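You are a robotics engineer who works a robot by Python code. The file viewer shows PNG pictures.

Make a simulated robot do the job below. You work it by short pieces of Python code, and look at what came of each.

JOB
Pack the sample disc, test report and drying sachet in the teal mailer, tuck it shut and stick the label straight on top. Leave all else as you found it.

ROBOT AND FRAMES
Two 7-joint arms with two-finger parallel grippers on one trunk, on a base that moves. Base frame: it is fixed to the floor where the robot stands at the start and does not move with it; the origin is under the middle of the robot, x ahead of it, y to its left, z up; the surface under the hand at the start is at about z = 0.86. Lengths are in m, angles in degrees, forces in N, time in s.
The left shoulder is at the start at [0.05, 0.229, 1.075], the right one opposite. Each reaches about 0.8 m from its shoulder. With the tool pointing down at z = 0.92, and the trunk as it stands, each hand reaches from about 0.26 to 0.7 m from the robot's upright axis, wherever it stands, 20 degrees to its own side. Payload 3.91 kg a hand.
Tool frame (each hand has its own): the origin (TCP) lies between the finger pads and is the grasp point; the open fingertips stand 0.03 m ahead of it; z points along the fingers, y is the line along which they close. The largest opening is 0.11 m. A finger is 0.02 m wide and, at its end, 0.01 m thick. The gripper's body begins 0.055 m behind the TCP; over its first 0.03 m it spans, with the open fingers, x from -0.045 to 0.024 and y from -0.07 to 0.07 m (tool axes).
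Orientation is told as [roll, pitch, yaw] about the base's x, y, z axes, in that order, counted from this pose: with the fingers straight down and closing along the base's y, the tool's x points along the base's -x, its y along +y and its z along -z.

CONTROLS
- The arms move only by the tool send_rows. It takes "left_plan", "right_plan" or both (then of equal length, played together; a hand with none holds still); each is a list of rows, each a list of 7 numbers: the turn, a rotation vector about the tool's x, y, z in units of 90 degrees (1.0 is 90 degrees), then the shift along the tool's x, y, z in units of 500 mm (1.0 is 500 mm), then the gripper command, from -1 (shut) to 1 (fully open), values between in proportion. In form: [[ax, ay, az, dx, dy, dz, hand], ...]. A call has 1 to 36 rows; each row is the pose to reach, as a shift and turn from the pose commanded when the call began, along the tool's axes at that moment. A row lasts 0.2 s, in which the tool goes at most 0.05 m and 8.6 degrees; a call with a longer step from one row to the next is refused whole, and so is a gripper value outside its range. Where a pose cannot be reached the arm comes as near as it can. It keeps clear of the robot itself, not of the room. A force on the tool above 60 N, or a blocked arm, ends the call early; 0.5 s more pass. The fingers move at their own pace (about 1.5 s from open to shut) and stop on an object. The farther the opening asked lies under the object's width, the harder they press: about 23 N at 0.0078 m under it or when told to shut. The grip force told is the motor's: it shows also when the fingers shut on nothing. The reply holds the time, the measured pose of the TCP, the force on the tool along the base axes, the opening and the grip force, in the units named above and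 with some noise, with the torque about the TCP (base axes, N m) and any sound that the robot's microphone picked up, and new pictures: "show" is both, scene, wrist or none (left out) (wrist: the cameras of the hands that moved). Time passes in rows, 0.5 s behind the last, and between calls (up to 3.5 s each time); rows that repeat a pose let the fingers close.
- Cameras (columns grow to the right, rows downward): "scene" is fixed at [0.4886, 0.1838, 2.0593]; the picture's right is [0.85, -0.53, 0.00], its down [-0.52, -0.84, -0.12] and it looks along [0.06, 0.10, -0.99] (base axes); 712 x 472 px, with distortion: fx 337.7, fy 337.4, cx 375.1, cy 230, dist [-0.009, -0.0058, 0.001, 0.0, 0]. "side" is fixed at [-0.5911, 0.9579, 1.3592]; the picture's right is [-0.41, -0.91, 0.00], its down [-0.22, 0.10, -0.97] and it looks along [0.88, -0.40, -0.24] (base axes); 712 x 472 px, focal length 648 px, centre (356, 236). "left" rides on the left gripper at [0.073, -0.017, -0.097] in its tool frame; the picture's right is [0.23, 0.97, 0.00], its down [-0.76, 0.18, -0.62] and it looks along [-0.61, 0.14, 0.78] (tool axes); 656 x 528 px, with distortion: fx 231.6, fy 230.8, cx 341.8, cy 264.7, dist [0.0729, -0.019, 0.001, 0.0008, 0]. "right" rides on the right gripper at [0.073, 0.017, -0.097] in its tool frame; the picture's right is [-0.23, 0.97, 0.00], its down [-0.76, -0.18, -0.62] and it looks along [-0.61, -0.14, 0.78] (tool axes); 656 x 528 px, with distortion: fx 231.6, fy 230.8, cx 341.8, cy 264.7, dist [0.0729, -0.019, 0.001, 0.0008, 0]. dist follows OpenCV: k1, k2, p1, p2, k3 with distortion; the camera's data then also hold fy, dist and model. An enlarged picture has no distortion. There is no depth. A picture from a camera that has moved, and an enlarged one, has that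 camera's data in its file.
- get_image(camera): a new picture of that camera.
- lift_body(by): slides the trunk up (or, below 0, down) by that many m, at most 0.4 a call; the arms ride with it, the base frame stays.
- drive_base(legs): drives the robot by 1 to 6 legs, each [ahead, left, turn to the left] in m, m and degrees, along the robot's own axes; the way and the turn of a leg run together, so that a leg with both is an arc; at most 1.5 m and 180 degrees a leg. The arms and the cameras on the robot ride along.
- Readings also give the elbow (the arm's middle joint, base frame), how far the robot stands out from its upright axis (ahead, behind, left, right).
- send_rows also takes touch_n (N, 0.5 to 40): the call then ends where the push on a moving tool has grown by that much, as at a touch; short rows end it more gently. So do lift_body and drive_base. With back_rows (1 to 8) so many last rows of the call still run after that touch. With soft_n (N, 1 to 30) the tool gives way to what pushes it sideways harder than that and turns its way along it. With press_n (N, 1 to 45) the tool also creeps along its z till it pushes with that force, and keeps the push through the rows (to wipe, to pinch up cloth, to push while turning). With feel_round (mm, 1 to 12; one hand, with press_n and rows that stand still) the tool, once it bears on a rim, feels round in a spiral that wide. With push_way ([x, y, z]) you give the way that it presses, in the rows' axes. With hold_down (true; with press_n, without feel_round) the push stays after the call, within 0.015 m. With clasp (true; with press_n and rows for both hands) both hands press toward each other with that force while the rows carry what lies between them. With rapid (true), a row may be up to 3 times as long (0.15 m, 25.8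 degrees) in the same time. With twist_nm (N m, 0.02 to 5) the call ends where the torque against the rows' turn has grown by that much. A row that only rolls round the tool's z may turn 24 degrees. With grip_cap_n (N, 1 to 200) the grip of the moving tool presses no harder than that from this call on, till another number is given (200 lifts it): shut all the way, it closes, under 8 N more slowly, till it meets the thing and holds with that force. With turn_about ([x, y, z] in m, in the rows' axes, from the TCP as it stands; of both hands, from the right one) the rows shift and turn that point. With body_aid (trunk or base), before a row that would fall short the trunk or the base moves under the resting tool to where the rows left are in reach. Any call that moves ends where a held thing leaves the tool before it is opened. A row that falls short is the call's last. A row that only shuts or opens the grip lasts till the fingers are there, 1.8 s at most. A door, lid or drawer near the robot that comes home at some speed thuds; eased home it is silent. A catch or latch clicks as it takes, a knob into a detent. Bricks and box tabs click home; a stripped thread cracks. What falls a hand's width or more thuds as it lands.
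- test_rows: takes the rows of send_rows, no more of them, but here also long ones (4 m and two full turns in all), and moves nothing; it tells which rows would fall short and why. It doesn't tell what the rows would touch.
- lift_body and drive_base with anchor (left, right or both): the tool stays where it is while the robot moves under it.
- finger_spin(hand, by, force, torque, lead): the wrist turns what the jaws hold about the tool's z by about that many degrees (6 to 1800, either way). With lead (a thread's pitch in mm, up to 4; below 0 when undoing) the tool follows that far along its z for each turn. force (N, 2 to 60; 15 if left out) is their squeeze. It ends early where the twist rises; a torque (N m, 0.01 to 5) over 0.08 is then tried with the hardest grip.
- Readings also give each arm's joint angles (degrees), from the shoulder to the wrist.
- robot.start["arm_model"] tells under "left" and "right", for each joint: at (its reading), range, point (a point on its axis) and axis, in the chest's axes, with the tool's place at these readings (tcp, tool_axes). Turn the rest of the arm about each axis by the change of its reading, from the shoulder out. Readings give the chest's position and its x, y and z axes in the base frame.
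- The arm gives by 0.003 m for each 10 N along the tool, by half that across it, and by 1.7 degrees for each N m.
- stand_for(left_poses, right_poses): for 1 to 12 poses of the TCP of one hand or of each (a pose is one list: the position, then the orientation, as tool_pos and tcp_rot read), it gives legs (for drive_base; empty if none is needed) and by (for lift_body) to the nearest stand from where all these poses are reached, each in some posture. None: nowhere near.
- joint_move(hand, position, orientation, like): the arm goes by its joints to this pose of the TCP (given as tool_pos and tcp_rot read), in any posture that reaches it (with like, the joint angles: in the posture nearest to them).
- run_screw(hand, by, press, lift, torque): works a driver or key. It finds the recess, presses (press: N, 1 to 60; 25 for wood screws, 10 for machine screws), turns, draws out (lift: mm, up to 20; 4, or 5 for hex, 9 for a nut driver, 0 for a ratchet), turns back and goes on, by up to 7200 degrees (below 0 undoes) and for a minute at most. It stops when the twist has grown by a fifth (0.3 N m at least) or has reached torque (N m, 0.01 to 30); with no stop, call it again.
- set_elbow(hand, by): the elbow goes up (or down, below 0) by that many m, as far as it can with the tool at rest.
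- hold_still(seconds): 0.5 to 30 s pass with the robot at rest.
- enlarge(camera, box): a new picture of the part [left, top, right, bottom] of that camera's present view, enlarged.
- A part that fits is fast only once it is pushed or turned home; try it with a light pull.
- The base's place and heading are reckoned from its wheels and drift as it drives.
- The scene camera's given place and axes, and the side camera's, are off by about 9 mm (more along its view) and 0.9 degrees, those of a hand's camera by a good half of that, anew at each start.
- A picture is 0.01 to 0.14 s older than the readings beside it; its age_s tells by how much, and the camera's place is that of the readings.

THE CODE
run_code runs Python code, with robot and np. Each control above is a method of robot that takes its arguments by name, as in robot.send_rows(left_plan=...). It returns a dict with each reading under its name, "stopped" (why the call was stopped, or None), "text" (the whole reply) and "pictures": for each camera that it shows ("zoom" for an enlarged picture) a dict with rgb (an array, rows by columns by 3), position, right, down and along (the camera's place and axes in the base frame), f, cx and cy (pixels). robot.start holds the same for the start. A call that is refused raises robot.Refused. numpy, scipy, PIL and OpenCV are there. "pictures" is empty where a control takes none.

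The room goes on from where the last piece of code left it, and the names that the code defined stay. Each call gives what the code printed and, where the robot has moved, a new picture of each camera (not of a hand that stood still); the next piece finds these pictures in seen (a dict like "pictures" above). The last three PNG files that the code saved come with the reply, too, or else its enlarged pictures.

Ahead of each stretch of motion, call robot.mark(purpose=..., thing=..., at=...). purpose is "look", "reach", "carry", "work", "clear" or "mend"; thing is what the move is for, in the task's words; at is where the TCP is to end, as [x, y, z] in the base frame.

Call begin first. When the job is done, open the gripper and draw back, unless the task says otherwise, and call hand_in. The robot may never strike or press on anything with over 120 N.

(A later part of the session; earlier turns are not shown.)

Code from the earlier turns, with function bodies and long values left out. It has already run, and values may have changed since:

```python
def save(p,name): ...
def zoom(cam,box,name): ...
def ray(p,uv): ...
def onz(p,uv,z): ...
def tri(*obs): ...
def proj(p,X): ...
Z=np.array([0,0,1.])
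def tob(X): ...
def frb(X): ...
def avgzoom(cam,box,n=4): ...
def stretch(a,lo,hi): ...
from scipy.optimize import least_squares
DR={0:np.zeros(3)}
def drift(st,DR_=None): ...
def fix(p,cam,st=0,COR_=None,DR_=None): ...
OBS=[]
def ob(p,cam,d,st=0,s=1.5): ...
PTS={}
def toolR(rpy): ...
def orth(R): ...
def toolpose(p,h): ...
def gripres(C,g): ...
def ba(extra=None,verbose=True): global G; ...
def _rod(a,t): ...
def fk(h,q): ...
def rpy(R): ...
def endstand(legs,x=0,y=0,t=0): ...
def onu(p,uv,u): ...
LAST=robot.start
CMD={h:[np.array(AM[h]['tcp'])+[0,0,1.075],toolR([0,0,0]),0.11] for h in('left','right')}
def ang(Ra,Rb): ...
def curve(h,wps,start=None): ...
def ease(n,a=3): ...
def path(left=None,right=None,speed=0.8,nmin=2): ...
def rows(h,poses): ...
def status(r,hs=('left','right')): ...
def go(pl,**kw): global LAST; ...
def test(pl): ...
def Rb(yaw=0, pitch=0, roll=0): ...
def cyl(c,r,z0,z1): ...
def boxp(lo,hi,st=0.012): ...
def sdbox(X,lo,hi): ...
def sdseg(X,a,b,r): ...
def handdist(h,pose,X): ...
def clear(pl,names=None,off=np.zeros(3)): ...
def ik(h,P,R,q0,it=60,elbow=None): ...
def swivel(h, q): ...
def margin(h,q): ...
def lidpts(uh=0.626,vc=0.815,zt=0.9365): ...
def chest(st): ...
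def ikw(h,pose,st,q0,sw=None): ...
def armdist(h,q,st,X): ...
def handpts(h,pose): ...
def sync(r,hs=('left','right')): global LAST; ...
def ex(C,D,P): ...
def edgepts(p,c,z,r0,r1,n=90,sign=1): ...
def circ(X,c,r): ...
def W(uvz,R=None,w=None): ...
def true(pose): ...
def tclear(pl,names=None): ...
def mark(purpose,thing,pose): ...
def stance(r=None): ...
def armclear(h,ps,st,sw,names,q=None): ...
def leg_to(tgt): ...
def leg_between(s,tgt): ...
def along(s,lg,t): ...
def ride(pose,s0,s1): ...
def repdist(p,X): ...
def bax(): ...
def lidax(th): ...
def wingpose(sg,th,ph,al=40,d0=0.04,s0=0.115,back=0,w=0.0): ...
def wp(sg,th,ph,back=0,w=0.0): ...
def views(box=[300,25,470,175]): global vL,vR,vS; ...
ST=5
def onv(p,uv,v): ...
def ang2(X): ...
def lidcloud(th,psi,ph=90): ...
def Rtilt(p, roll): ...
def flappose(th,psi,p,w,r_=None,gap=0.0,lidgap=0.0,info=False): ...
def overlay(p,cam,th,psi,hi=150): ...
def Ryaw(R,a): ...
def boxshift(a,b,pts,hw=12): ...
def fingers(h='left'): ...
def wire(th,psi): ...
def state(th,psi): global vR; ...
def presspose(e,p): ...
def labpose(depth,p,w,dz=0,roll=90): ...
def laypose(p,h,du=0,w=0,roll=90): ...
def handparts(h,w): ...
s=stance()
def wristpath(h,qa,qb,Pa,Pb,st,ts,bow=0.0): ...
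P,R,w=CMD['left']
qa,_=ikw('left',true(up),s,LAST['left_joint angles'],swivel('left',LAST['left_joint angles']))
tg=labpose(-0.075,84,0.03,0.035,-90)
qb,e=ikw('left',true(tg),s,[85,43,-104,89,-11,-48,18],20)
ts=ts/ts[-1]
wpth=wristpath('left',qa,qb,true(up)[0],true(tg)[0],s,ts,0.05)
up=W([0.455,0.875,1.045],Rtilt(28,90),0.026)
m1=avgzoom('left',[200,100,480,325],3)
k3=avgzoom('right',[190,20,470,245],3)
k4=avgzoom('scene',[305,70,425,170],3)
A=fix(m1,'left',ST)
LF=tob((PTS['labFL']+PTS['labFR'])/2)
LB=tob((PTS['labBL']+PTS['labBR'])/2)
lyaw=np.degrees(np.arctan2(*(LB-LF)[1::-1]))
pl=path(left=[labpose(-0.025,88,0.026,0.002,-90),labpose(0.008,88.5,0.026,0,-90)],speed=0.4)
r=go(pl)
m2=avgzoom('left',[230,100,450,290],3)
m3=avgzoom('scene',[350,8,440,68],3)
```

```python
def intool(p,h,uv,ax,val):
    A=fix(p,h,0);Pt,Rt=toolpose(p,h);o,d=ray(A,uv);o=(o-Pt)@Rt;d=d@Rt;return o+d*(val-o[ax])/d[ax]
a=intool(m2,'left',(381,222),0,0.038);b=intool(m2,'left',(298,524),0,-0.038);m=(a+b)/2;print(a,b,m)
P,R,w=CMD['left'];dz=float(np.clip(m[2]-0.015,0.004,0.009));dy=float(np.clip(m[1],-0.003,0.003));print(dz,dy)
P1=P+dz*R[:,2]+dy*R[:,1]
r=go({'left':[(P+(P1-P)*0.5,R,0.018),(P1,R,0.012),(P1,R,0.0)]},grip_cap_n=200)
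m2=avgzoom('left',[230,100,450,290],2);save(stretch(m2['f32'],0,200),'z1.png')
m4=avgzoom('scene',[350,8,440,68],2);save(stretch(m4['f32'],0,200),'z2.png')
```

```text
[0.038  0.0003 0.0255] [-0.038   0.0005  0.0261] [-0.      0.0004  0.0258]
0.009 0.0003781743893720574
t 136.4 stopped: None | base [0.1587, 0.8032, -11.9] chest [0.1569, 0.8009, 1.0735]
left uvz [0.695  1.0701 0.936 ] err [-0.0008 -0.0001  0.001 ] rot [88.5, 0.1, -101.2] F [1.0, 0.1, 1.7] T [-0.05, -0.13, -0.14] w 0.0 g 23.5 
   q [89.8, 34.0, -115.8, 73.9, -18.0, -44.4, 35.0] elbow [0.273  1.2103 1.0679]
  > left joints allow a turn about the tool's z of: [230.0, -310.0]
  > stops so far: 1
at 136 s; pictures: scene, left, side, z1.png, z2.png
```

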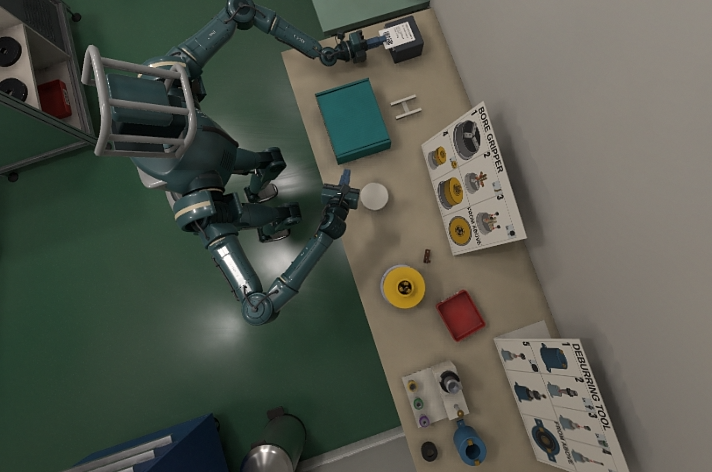

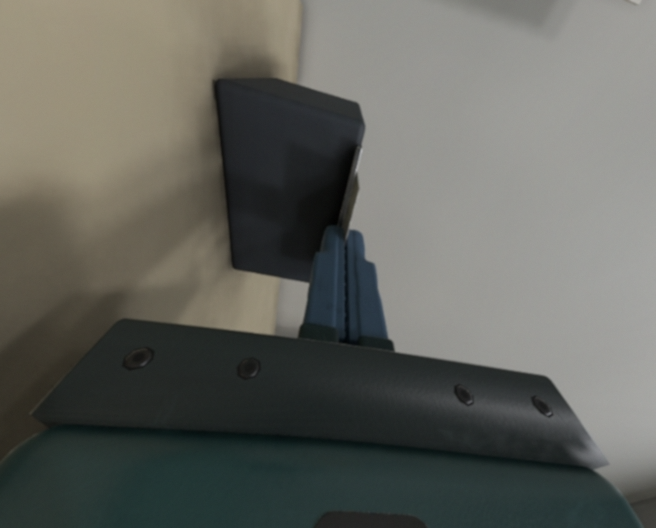

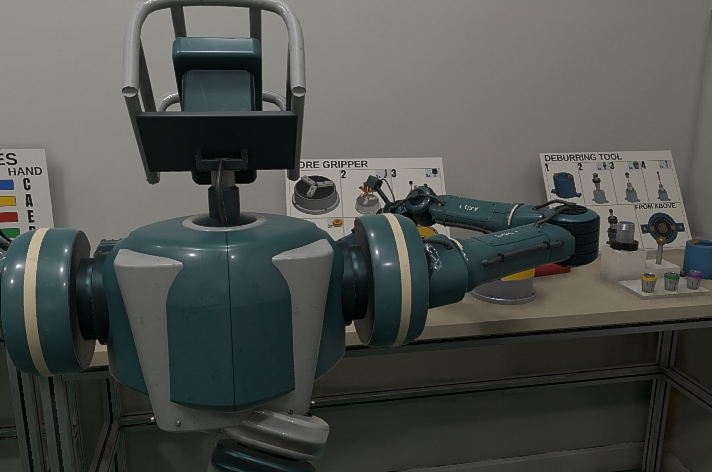

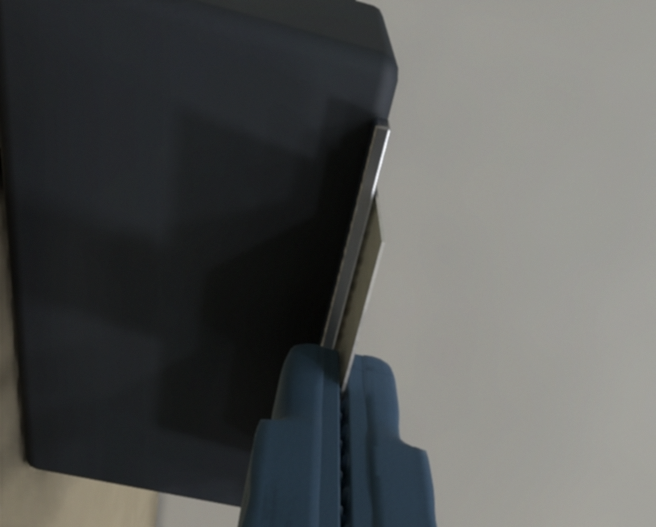

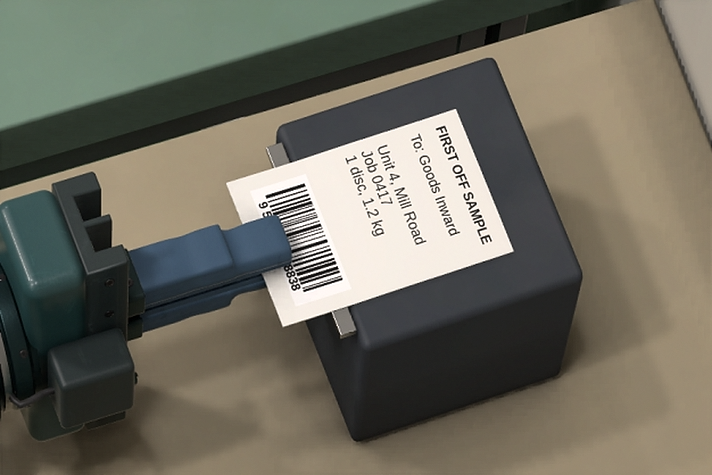

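```python
P,R,w=CMD['left']
mark('carry','label',laypose(78,0.018,roll=-90))
pl={'left':[(P+t*(0.028*Z-0.022*R[:,2]),R,0.0) for t in ease(9)]}
r=go(pl,touch_n=12)
m2=avgzoom('left',[200,60,480,290],2);save(stretch(m2['f32'],0,200),'z1.png')
m5=avgzoom('scene',[345,3,440,68],2);save(stretch(m5['f32'],0,200),'z2.png')
```

```text
t 138.6 stopped: None | base [0.1587, 0.8032, -11.9] chest [0.1571, 0.8006, 1.0739]
left uvz [0.6737 1.07   0.9638] err [-0.      0.0005  0.0002] rot [88.3, 0.1, -101.0] F [-0.7, -0.8, 0.3] T [-0.02, 0.0, -0.01] w 0.0 g 23.0 
   q [95.4, 38.0, -117.8, 83.1, -13.3, -47.3, 31.1] elbow [0.2618 1.2312 1.0902]
  > left joints allow a turn about the tool's z of: [220.0, -300.0]
  > stops so far: 1
at 139 s; pictures: scene, left, side, z1.png, z2.png
```

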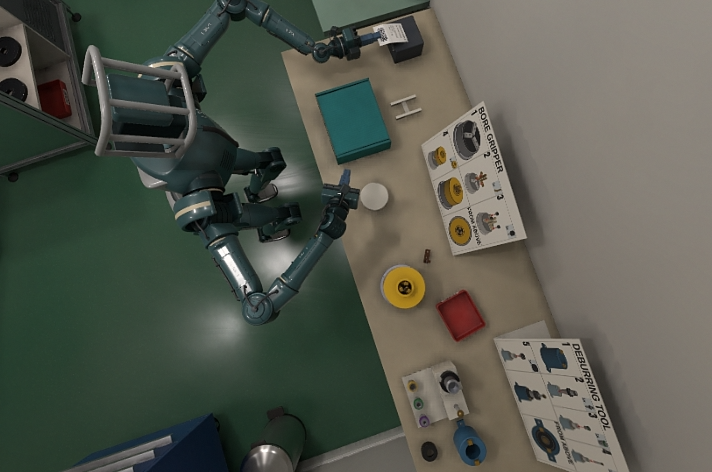

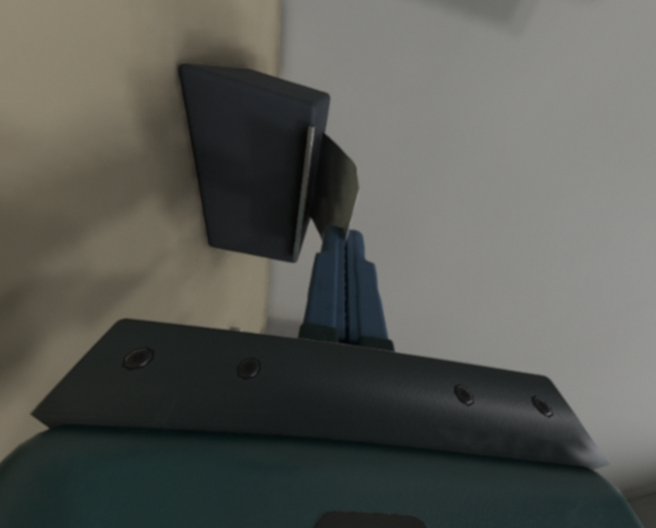

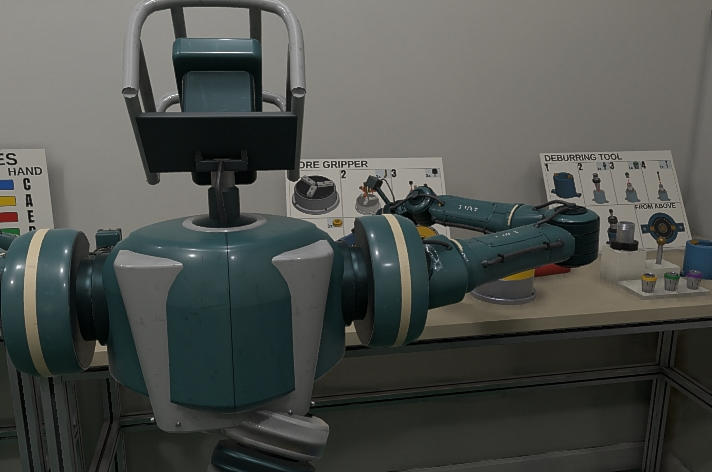

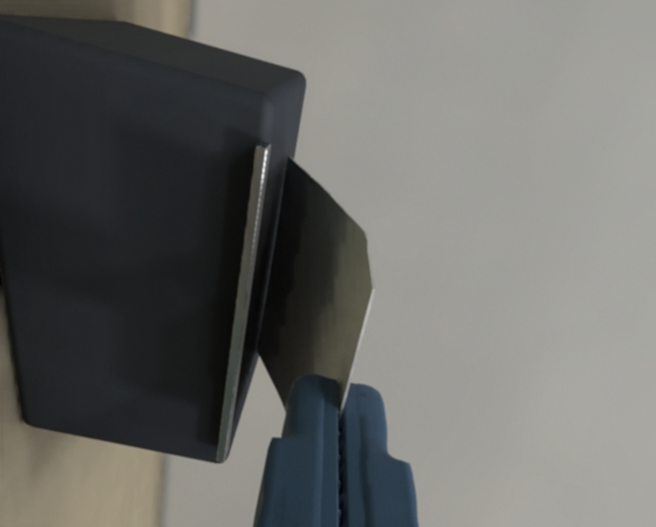

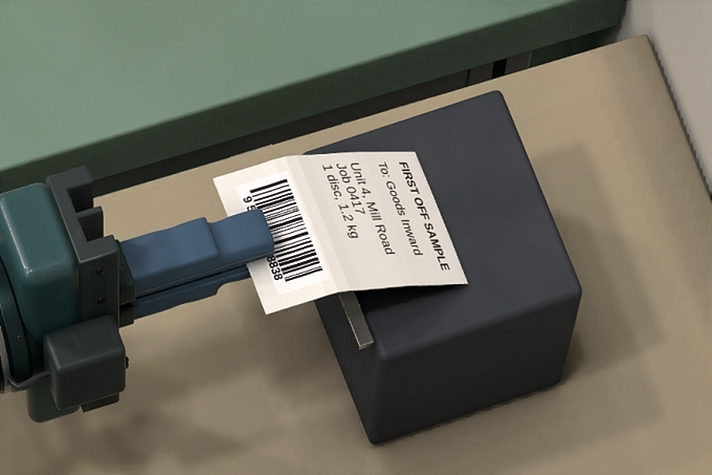

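```python
for uv in[(373,289),(366,237),(328,192),(289,157)]: print(intool(m2,'left',uv,0,0.038))
print(intool(m2,'left',(259,352),0,-0.038))
X,e=tri((fix(m2,'left',ST),(289,157)),(fix(m5,'scene'),(415,152)));print(tob(X),e,tob(PTS['labBL']))
X,e=tri((fix(m2,'left',ST),(259,352)),(fix(m5,'scene'),(468,284)));print(tob(X),e,tob(PTS['labBR']))
```

```text
[ 0.038  -0.0001  0.0158]
[0.038  0.     0.0508]
[ 0.038  -0.01    0.0886]
[ 0.038  -0.0243  0.1266]
[-0.038  -0.0237  0.1265]
[0.7991 1.1039 0.9361] [0.0006, 0.0006] [0.826  1.1036 0.9353]
[0.8025 1.0283 0.9363] [0.0011, 0.0011] [0.829  1.0275 0.9356]
at 139 s; pictures: none, as the robot has not moved
```

```python
Sx=fix(k4,'scene');cs={k:tob(onz(Sx,uv,0.9352)) for k,uv in {'FL':(119,113),'FR':(221,419),'BL':(373,36),'BR':(480,338)}.items()}
bc=sum(cs.values())/4;d1_=cs['BL']+cs['BR']-cs['FL']-cs['FR'];d2_=cs['FL']+cs['BL']-cs['FR']-cs['BR']
print(bc,np.degrees(np.arctan2(d1_[1],d1_[0])),np.degrees(np.arctan2(d2_[1],d2_[0]))-90)
P,R,w=CMD['left']
hov=laypose(87,0.07,roll=-90)
pl=path(left=[(P+0.035*Z-0.025*R[:,2],R,0),W([0.55,0.95,1.02],Rtilt(87.5,-90),0),hov],speed=0.6)
tclear(pl,['lid','box','disp']);t=robot.test_rows(left_plan=rows('left',pl['left']+[laypose(85,0.016,roll=-90),laypose(85,0.016,-0.04,roll=-90)]))['text'];print(t)
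if t.startswith('every'):
    r=go(pl)
    n1=avgzoom('left',[200,60,480,290],2);save(stretch(n1['f32'],0,200),'z1.png')
    n2=avgzoom('scene',[305,70,425,170],3);save(stretch(n2['f32'],0,200),'z2.png')
    n3=avgzoom('right',[170,0,470,240],2);save(stretch(n3['f32'],0,220),'z3.png')
```

```text
[0.5268 0.8128 0.9352] 0.653088522582267 0.8881589747335568
left 17 rows; lid: 26mm body row13; box: 25mm body row13; disp: 41mm tip- row0
every row is in reach
t 142.5 stopped: None | base [0.1587, 0.8032, -11.9] chest [0.1571, 0.8006, 1.0736]
left uvz [0.4496 0.8226 1.0069] err [ 0.0001 -0.0007  0.0003] rot [87.1, 0.0, -102.6] F [0.5, 1.0, -0.3] T [0.01, 0.02, -0.04] w 0.0 g 23.0 
   q [99.5, 11.7, -109.4, 120.0, 7.9, -104.2, 21.1] elbow [0.3159 1.0977 1.1164]
  > left joints allow a turn about the tool's z of: [160.0, -220.0]
  > stops so far: 1
at 142 s; pictures: scene, left, side, z1.png, z2.png, z3.png
```

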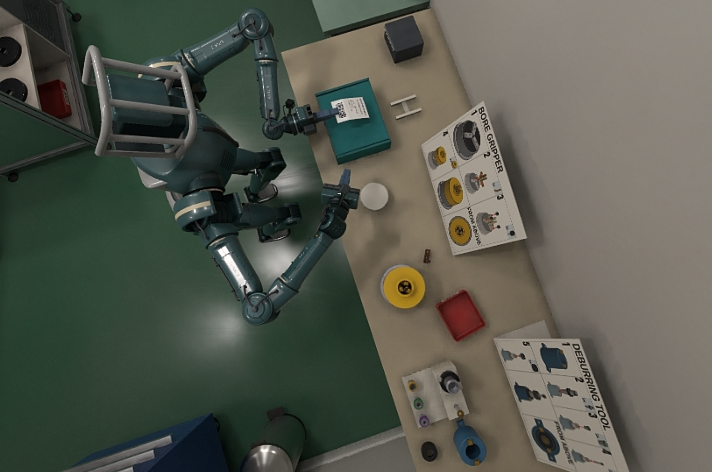

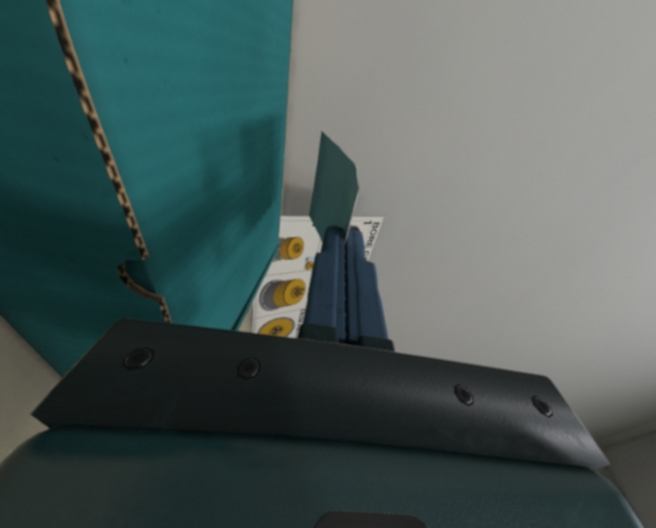

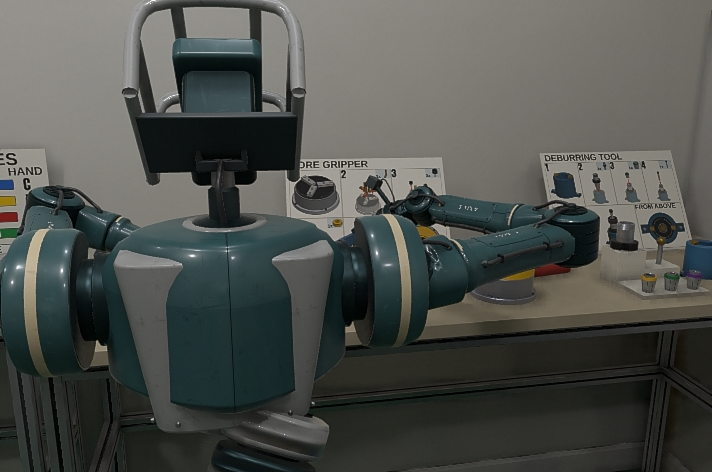

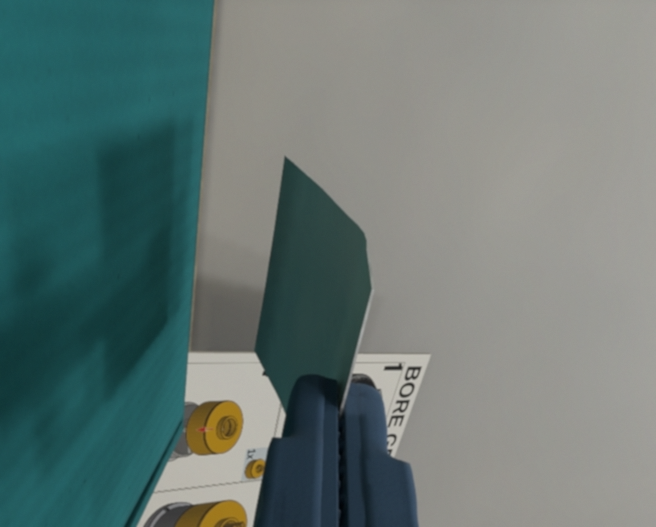

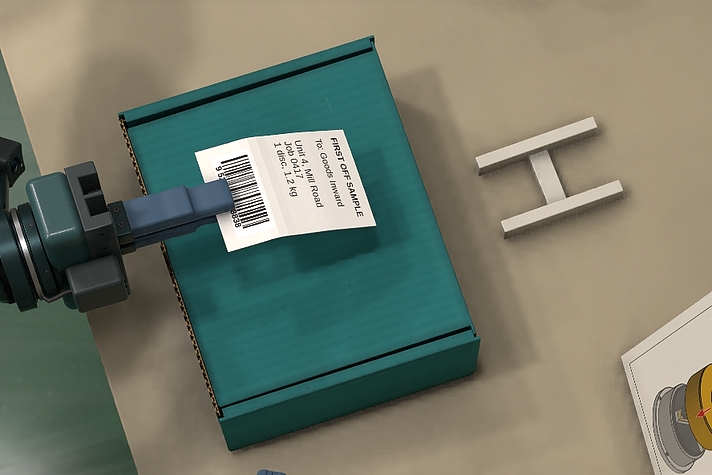

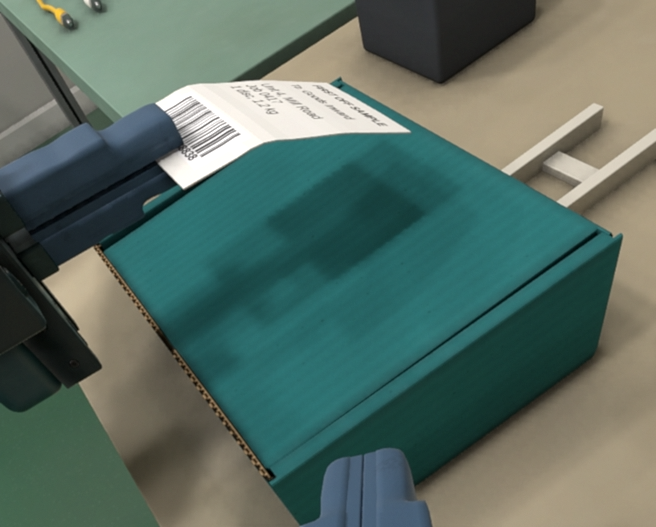

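```python
Sx=fix(n2,'scene');Rx=fix(n3,'right',ST);Lx=fix(n1,'left',ST)
bl,e1=tri((Sx,(344,129)),(Lx,(286,156)),(Rx,(336,81)));br,e2=tri((Sx,(376,226)),(Lx,(255,352)),(Rx,(411,131)));fr_,e3=tri((Sx,(228,252)),(Rx,(184,189)));fl_,e4=tri((Sx,(194,153)),(Lx,(373,289)))
print(tob(bl),tob(br),tob(fl_),tob(fr_),e1,e2,e3,e4)
zf_=(bl[2]+br[2])/2;zn_=(fl_[2]+fr_[2])/2
q=[tob(onz(Sx,uv,z)) for uv,z in[((344,129),zf_),((376,226),zf_),((194,153),zn_),((228,252),zn_)]]
print('cross',[np.degrees(np.arctan2(*(a-b)[1::-1]))-90 for a,b in((q[0],q[1]),(q[2],q[3]))],'long',np.degrees(np.arctan2(*(q[0]+q[1]-q[2]-q[3])[1::-1])),'ctr',sum(q)/4)
def rub(u,h,w=0.03,dv=0):
    R=Rtilt(17,0);return W(np.array([u,0.8128+dv+(u-0.527)*0.013,0.936+0.003+h])-0.03*tob(R[:,2]),R,w)
pr=path(right=[W([0.5,0.72,1.03],Ryaw(Rtilt(36,0),28),0.025),rub(0.569,0.045),rub(0.569,0.014)],speed=0.8)['right']
pL=path(left=[laypose(85.5,0.036,0.002,roll=-90),laypose(85,0.016,0.0,roll=-90)],speed=0.15)['left'];print(len(pr),len(pL))
N=max(len(pr),len(pL));pl={'right':[CMD['right']]*(N-len(pr))+pr,'left':pL+[pL[-1]]*(N-len(pL))}
tclear(pl,['lid','box']);print(min(handdist('right',a,handpts('left',b)) for a,b in zip(pl['right'],pl['left'])))
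print(robot.test_rows(right_plan=rows('right',pl['right']+[rub(0.569,-0.004)]),left_plan=rows('left',pl['left']+[pL[-1]]))['text'])
```

```text
[0.5782 0.8525 0.9746] [0.5765 0.7775 0.9751] [0.4666 0.8517 1.0045] [0.4688 0.7749 1.0064] [0.0025, 0.0006, 0.0026] [0.001, 0.0009, 0.0014] [0.0007, 0.0007] [0.0003, 0.0003]
cross [np.float64(-0.08607145096921442), np.float64(1.157238799036918)] long 0.8696368710303952 ctr [0.5216 0.8143 0.9901]
19 10
right 19 rows; lid: 14mm tip- row18; box: 47mm tip+ row18
left 19 rows; lid: 3mm mid- row9; box: 4mm mid- row9
(np.float64(0.05489284961289312), 'tip-')
every row is in reach
at 142 s; pictures: scene, side
```

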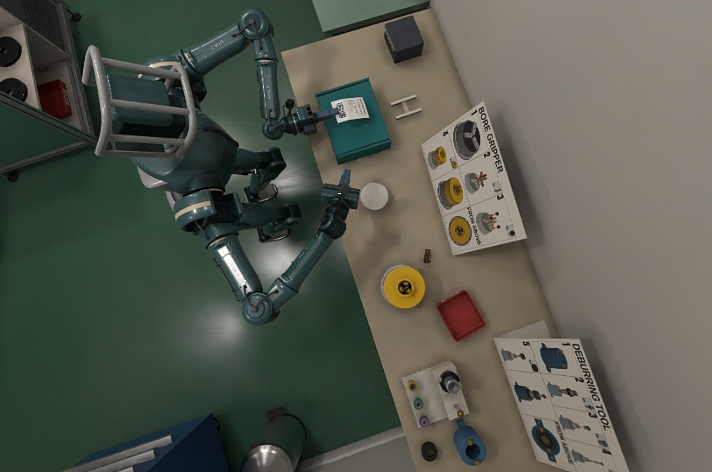

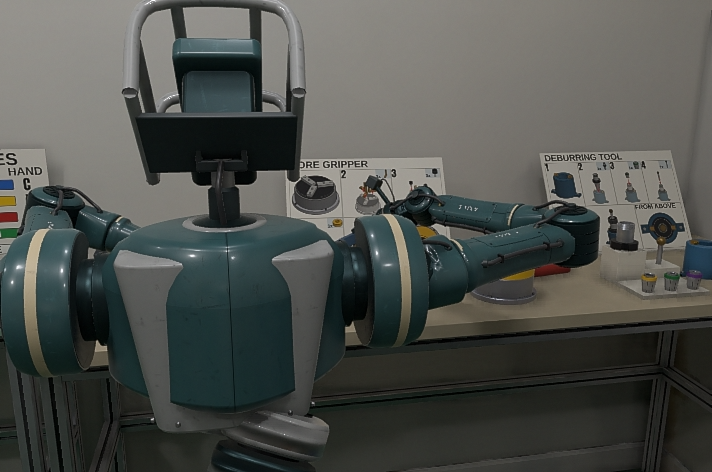

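```python
pL=path(left=[laypose(85.5,0.036,0.005,roll=-90),laypose(85,0.017,0.003,roll=-90)],speed=0.12)['left']
pr=path(right=[W([0.5,0.72,1.03],Ryaw(Rtilt(36,0),28),0.025),rub(0.572,0.045),rub(0.572,0.012)],speed=0.8)['right']
N=max(len(pr),len(pL));pl={'right':[CMD['right']]*(N-len(pr))+pr,'left':pL+[pL[-1]]*(N-len(pL))}
r=go(pl)
def lviews():
    global n1,n2,n3
    n1=avgzoom('left',[200,60,480,290],2);save(stretch(n1['f32'],0,200),'z1.png')
    n2=avgzoom('scene',[305,70,425,170],2);save(stretch(n2['f32'],0,200),'z2.png')
    n3=avgzoom('right',[190,100,490,340],2);save(stretch(n3['f32'],0,230),'z3.png')
lviews()
```

```text
t 146.8 stopped: None | base [0.1587, 0.8032, -11.9] chest [0.1571, 0.8006, 1.0743]
right uvz [0.5586 0.8226 0.9795] err [ 0.0013 -0.0014 -0.0002] rot [-0.1, 17.1, 167.1] F [-0.4, -0.7, 0.2] T [-0.01, -0.02, -0.01] w 0.0282 g 0.0 
   q [116.6, 2.5, -119.9, 63.4, -67.1, 69.0, 55.0] elbow [0.3049 0.5988 1.2032]
left uvz [0.4512 0.8224 0.9556] err [-0.0014 -0.0006  0.001 ] rot [85.1, 0.2, -102.6] F [0.2, 0.4, -0.1] T [0.01, 0.01, 0.02] w 0.0 g 22.7 
   q [94.3, 10.3, -114.1, 117.0, 4.2, -103.4, 24.5] elbow [0.318  1.0907 1.0901]
  > left joints allow a turn about the tool's z of: [140.0, -220.0]
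  > right joints allow a turn about the tool's z of: [130.0, -230.0]
  > stops so far: 1
at 147 s; pictures: scene, right, left, side, z1.png, z2.png, z3.png
```

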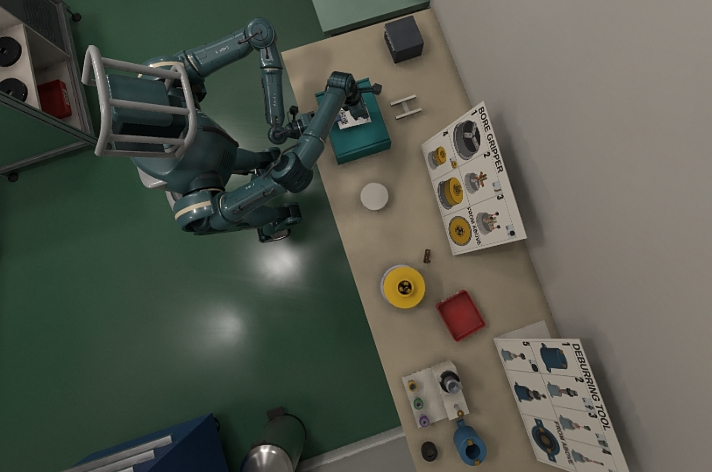

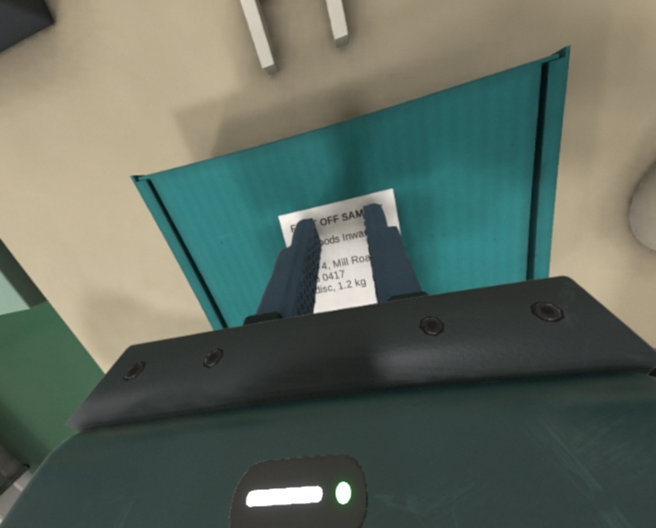

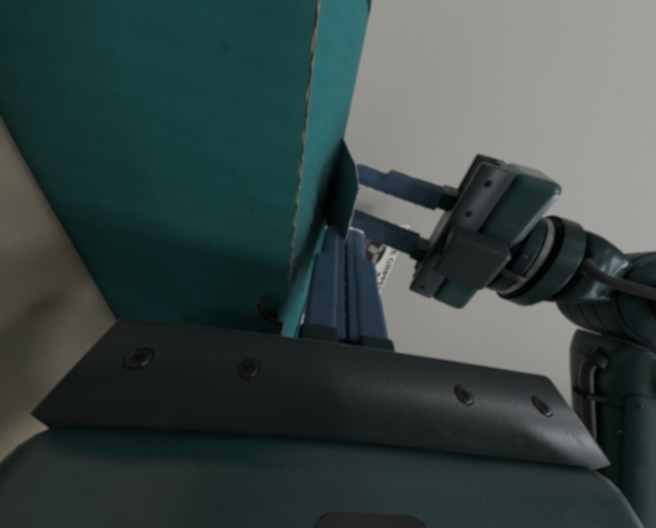

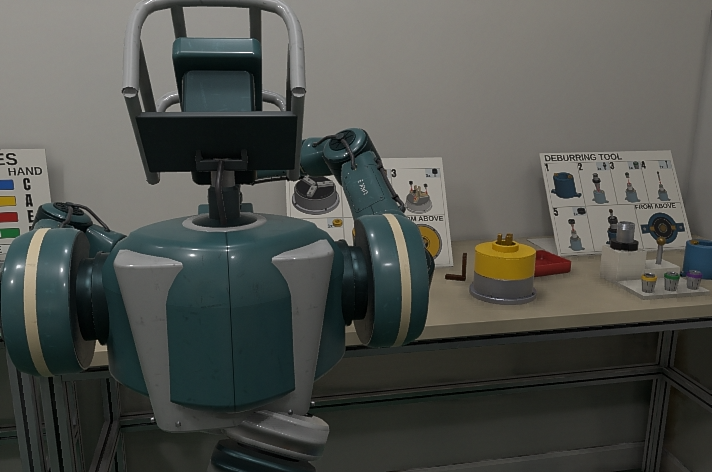

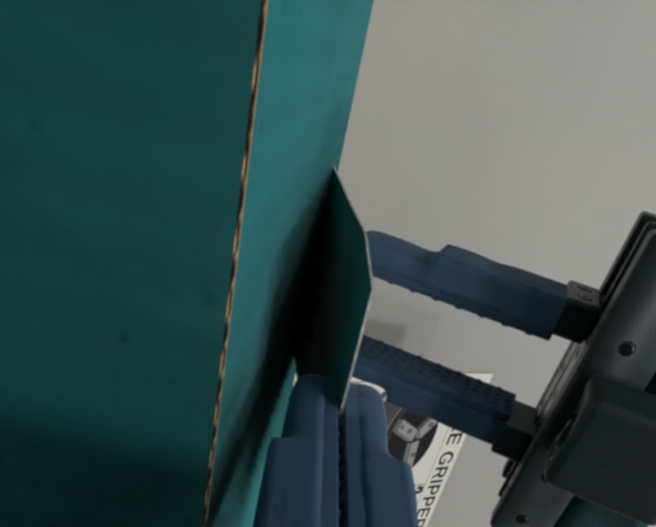

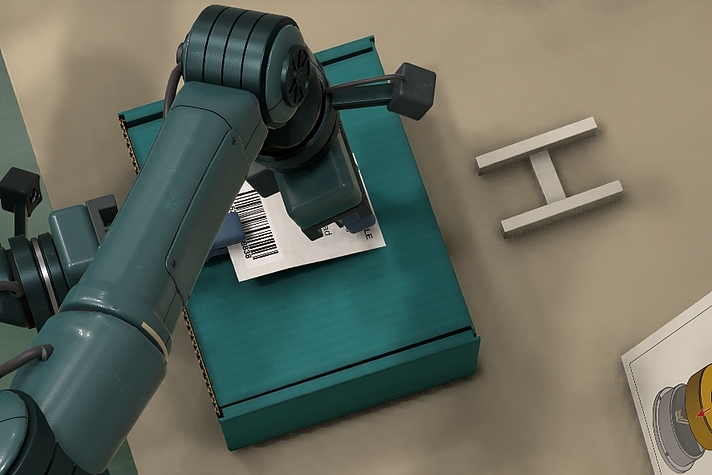

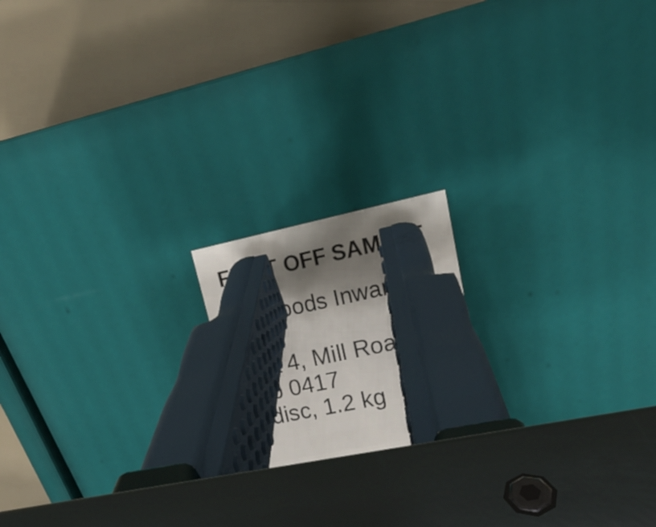

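```python
Rx=fix(n3,'right',ST)
a,b,c_,d_=[tob(onz(Rx,uv,0.9362)) for uv in[(191,251),(445,189),(0,142),(487,0)]]
print(a,b,np.degrees(np.arctan2(*(a-b)[1::-1]))-90,np.degrees(np.arctan2(*(c_-d_)[1::-1]))-90)
mark('work','label',rub(0.572,0))
hs=[0.009,0.006,0.0035,0.0015,0,-0.0012,-0.0024,-0.0036,-0.0048]
P,R,w=CMD['left']
r=go({'right':[rub(0.572,h,0.028) for h in hs],'left':[(P+min(1,(i+1)/4)*0.0015*R[:,2],R,0) for i in range(len(hs))]},touch_n=6)
lviews()
```

```text
[0.5841 0.8566 0.9362] [0.5861 0.7809 0.9362] 1.5416373799290568 1.428033240230775
t 149.3 stopped: stopped in row 9 (right hand): the force on the tool changed by as much as was asked; the commanded pose now lies on the row's line, as far along as the tool got | base [0.1587, 0.8032, -11.9] chest [0.1581, 0.8013, 1.0731]
right uvz [0.5591 0.8215 0.9674] err [0. 0. 0.] rot [-0.1, 17.1, 167.1] F [0.6, 0.2, 0.1] T [0.0, -0.01, 0.0] w 0.0282 g 0.0 
   q [116.6, 2.1, -122.0, 64.2, -66.1, 66.9, 55.3] elbow [0.3054 0.6002 1.2012]
left uvz [0.4531 0.8219 0.9543] err [0. 0. 0.] rot [85.1, 0.2, -102.6] F [-0.1, -0.1, 0.1] T [-0.01, -0.03, -0.03] w 0.0 g 23.1 
   q [94.4, 10.3, -114.0, 116.7, 4.3, -103.0, 24.4] elbow [0.3168 1.089  1.0879]
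  > left joints allow a turn about the tool's z of: [140.0, -220.0]
  > right joints allow a turn about the tool's z of: [120.0, -230.0]
  > stops so far: 1
  > stopped in row 9 (right hand): the force on the tool changed by as much as was asked; the commanded pose now lies on the row's line, as far along as the tool got
at 149 s; pictures: scene, right, side, z1.png, z2.png, z3.png
```

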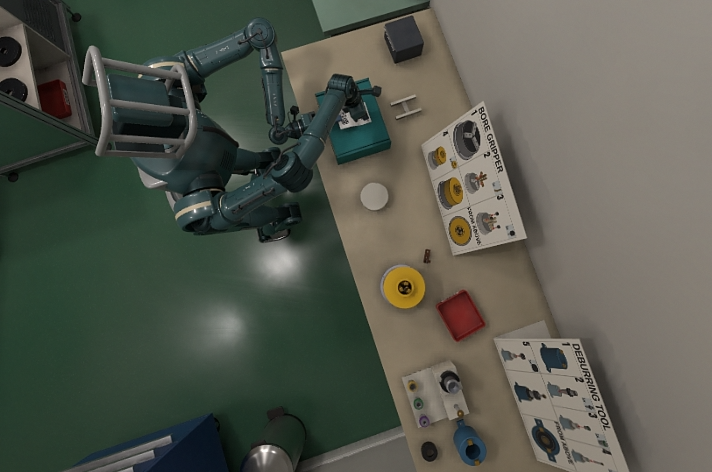

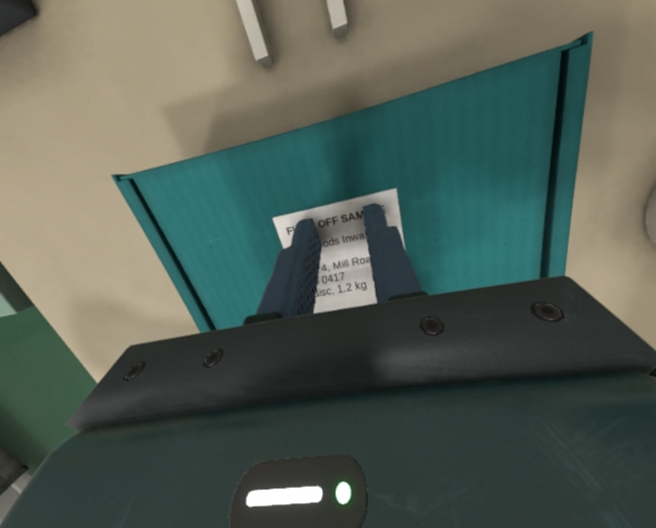

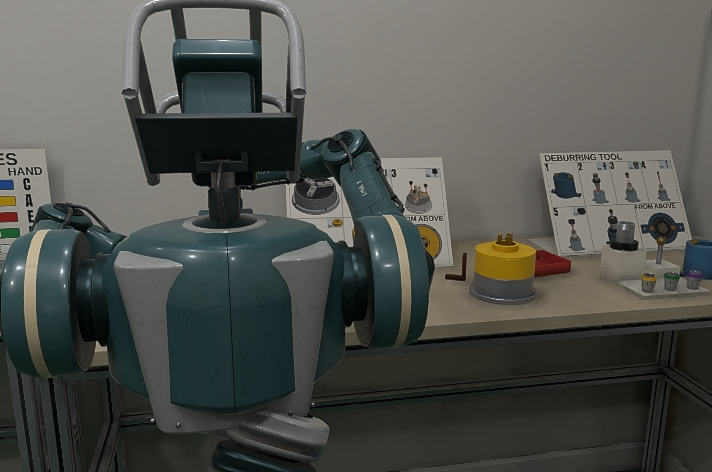

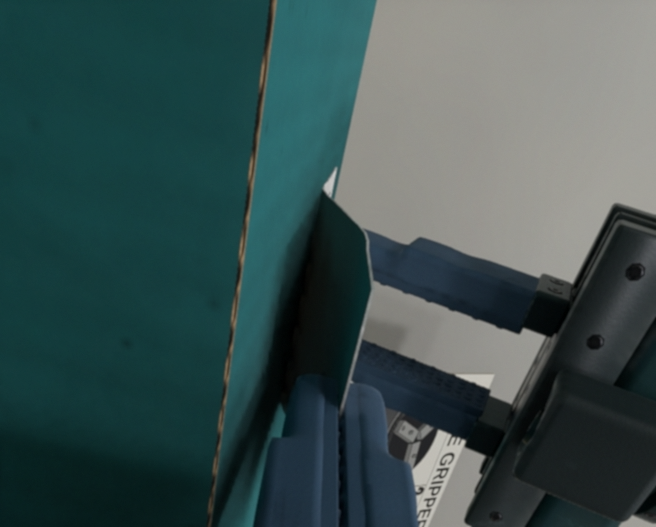

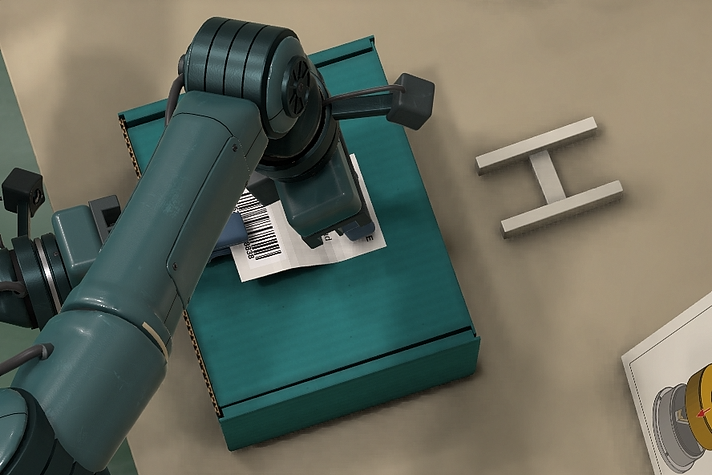

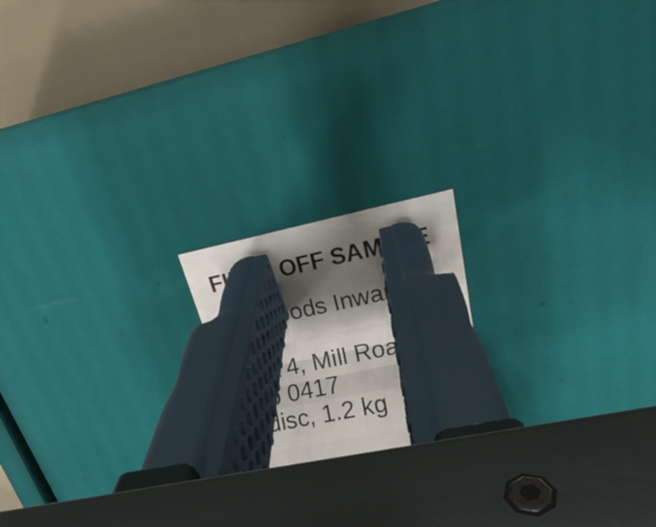

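```python
r=go({'right':[CMD['right']]*3},press_n=6,hold_down=True)
P,R,w=CMD['left'];bu3=W(bax()[0])[0]-W([0,0,0])[0]
out=W([0.40,0.985,1.02],Ryaw(Rtilt(80,-90),-8),0.04)
CMD['left'][2]=0.008
pL=path(left=[(P+0.004*Z-0.03*bu3,R,0.008),W([0.405,0.86,0.985],Rtilt(84,-90),0.012),out],speed=0.55)['left']
pL=[(P+0.003*Z,R,0.008),(P+0.003*Z-0.002*bu3,R,0.008)]+[(p[0]+Z*max(0,P[2]+0.003-p[0][2]),p[1],0.008 if p[2]<0.014 else 0.04) for p in pL]
tclear({'left':pL},['lid','box']);t=robot.test_rows(left_plan=rows('left',pL))['text'];print(t)
if t.startswith('every'):
    mark('clear','label',out)
    r=go({'left':pL});status(r,['right']);lviews()
```

```text
t 150.2 stopped: None | base [0.1587, 0.8032, -11.9] chest [0.1577, 0.8015, 1.0732]
right uvz [0.5592 0.8216 0.9673] err [ 0.0001  0.     -0.0001] rot [-0.2, 17.1, 167.1] F [-1.6, 1.5, 5.6] T [0.01, 0.09, 0.0] w 0.0281 g 0.0 
   q [116.5, 2.1, -122.0, 64.0, -66.1, 66.9, 55.2] elbow [0.3059 0.6008 1.2021]
  > right joints allow a turn about the tool's z of: [120.0, -230.0]
  > stops so far: 1
left 15 rows; lid: 2mm mid- row3; box: 2mm mid- row3
left hand would fall short: row 11, 12, 13, 14, 15 (row 11: joint 4 at its end (1 is at the shoulder); short by 0.009 m and 1.0 degrees; the last pose is in reach with the trunk moved by 0.1 m; with body_aid the robot looks for a place from which the rows are in reach)
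at 150 s; pictures: scene, side
```

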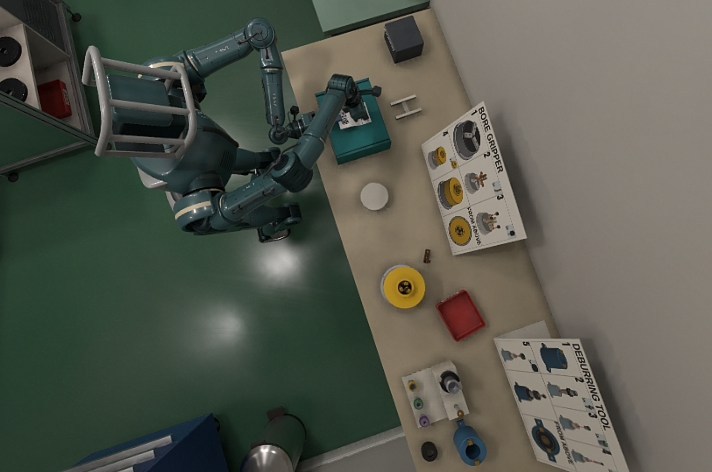

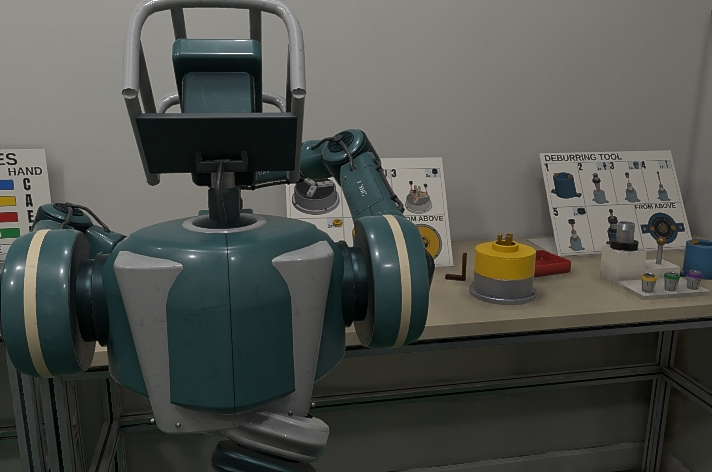

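```python
out=W([0.47,1.01,1.025],Ryaw(Rtilt(80,-90),-8),0.04)
pL=path(left=[(P+0.007*Z-0.028*bu3,R,0.008),W([0.428,0.87,0.995],Rtilt(84,-90),0.012),out],speed=0.55)['left']
pL=[(P+0.004*Z,R,0.008),(P+0.004*Z-0.001*bu3,R,0.008)]+[(p[0]+Z*max(0,P[2]+0.005-p[0][2]),p[1],0.008 if p[2]<0.016 else 0.04) for p in pL]
tclear({'left':pL},['lid','box']);t=robot.test_rows(left_plan=rows('left',pL))['text'];print(t)
print(min(handdist('left',p,handpts('right',CMD['right'])) for p in pL))
if t.startswith('every'):
    mark('clear','label',out)
    r=go({'left':pL});status(r,['right']);lviews()
```

```text
left 17 rows; lid: 4mm mid- row1; box: 4mm mid- row3
every row is in reach
(np.float64(0.04469784959800168), 'tip+')
t 154.1 stopped: None | base [0.1587, 0.8032, -11.9] chest [0.1571, 0.8004, 1.0723]
left uvz [0.4645 1.0225 1.025 ] err [ 0.0006  0.0017 -0.    ] rot [80.0, 0.2, -110.8] F [0.6, 0.0, -0.3] T [0.01, -0.05, -0.04] w 0.0402 g 0.1 
   q [113.7, 61.0, -119.4, 135.5, 6.1, -61.1, 10.1] elbow [0.1604 1.3126 1.128 ]
  > left joints allow a turn about the tool's z of: [200.0, -270.0]
  > stops so far: 1
t 154.1 stopped: None | base [0.1587, 0.8032, -11.9] chest [0.1571, 0.8004, 1.0723]
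right uvz [0.5594 0.8213 0.9662] err [ 0.0002 -0.0003 -0.0012] rot [-0.1, 17.3, 167.3] F [-0.5, 0.8, 7.2] T [-0.03, 0.03, 0.02] w 0.0281 g 0.1 
   q [116.5, 2.1, -122.0, 64.0, -66.3, 66.8, 55.3] elbow [0.3074 0.6012 1.2004]
  > left joints allow a turn about the tool's z of: [200.0, -270.0]
  > stops so far: 1
at 154 s; pictures: scene, left, side, z1.png, z2.png, z3.png
```

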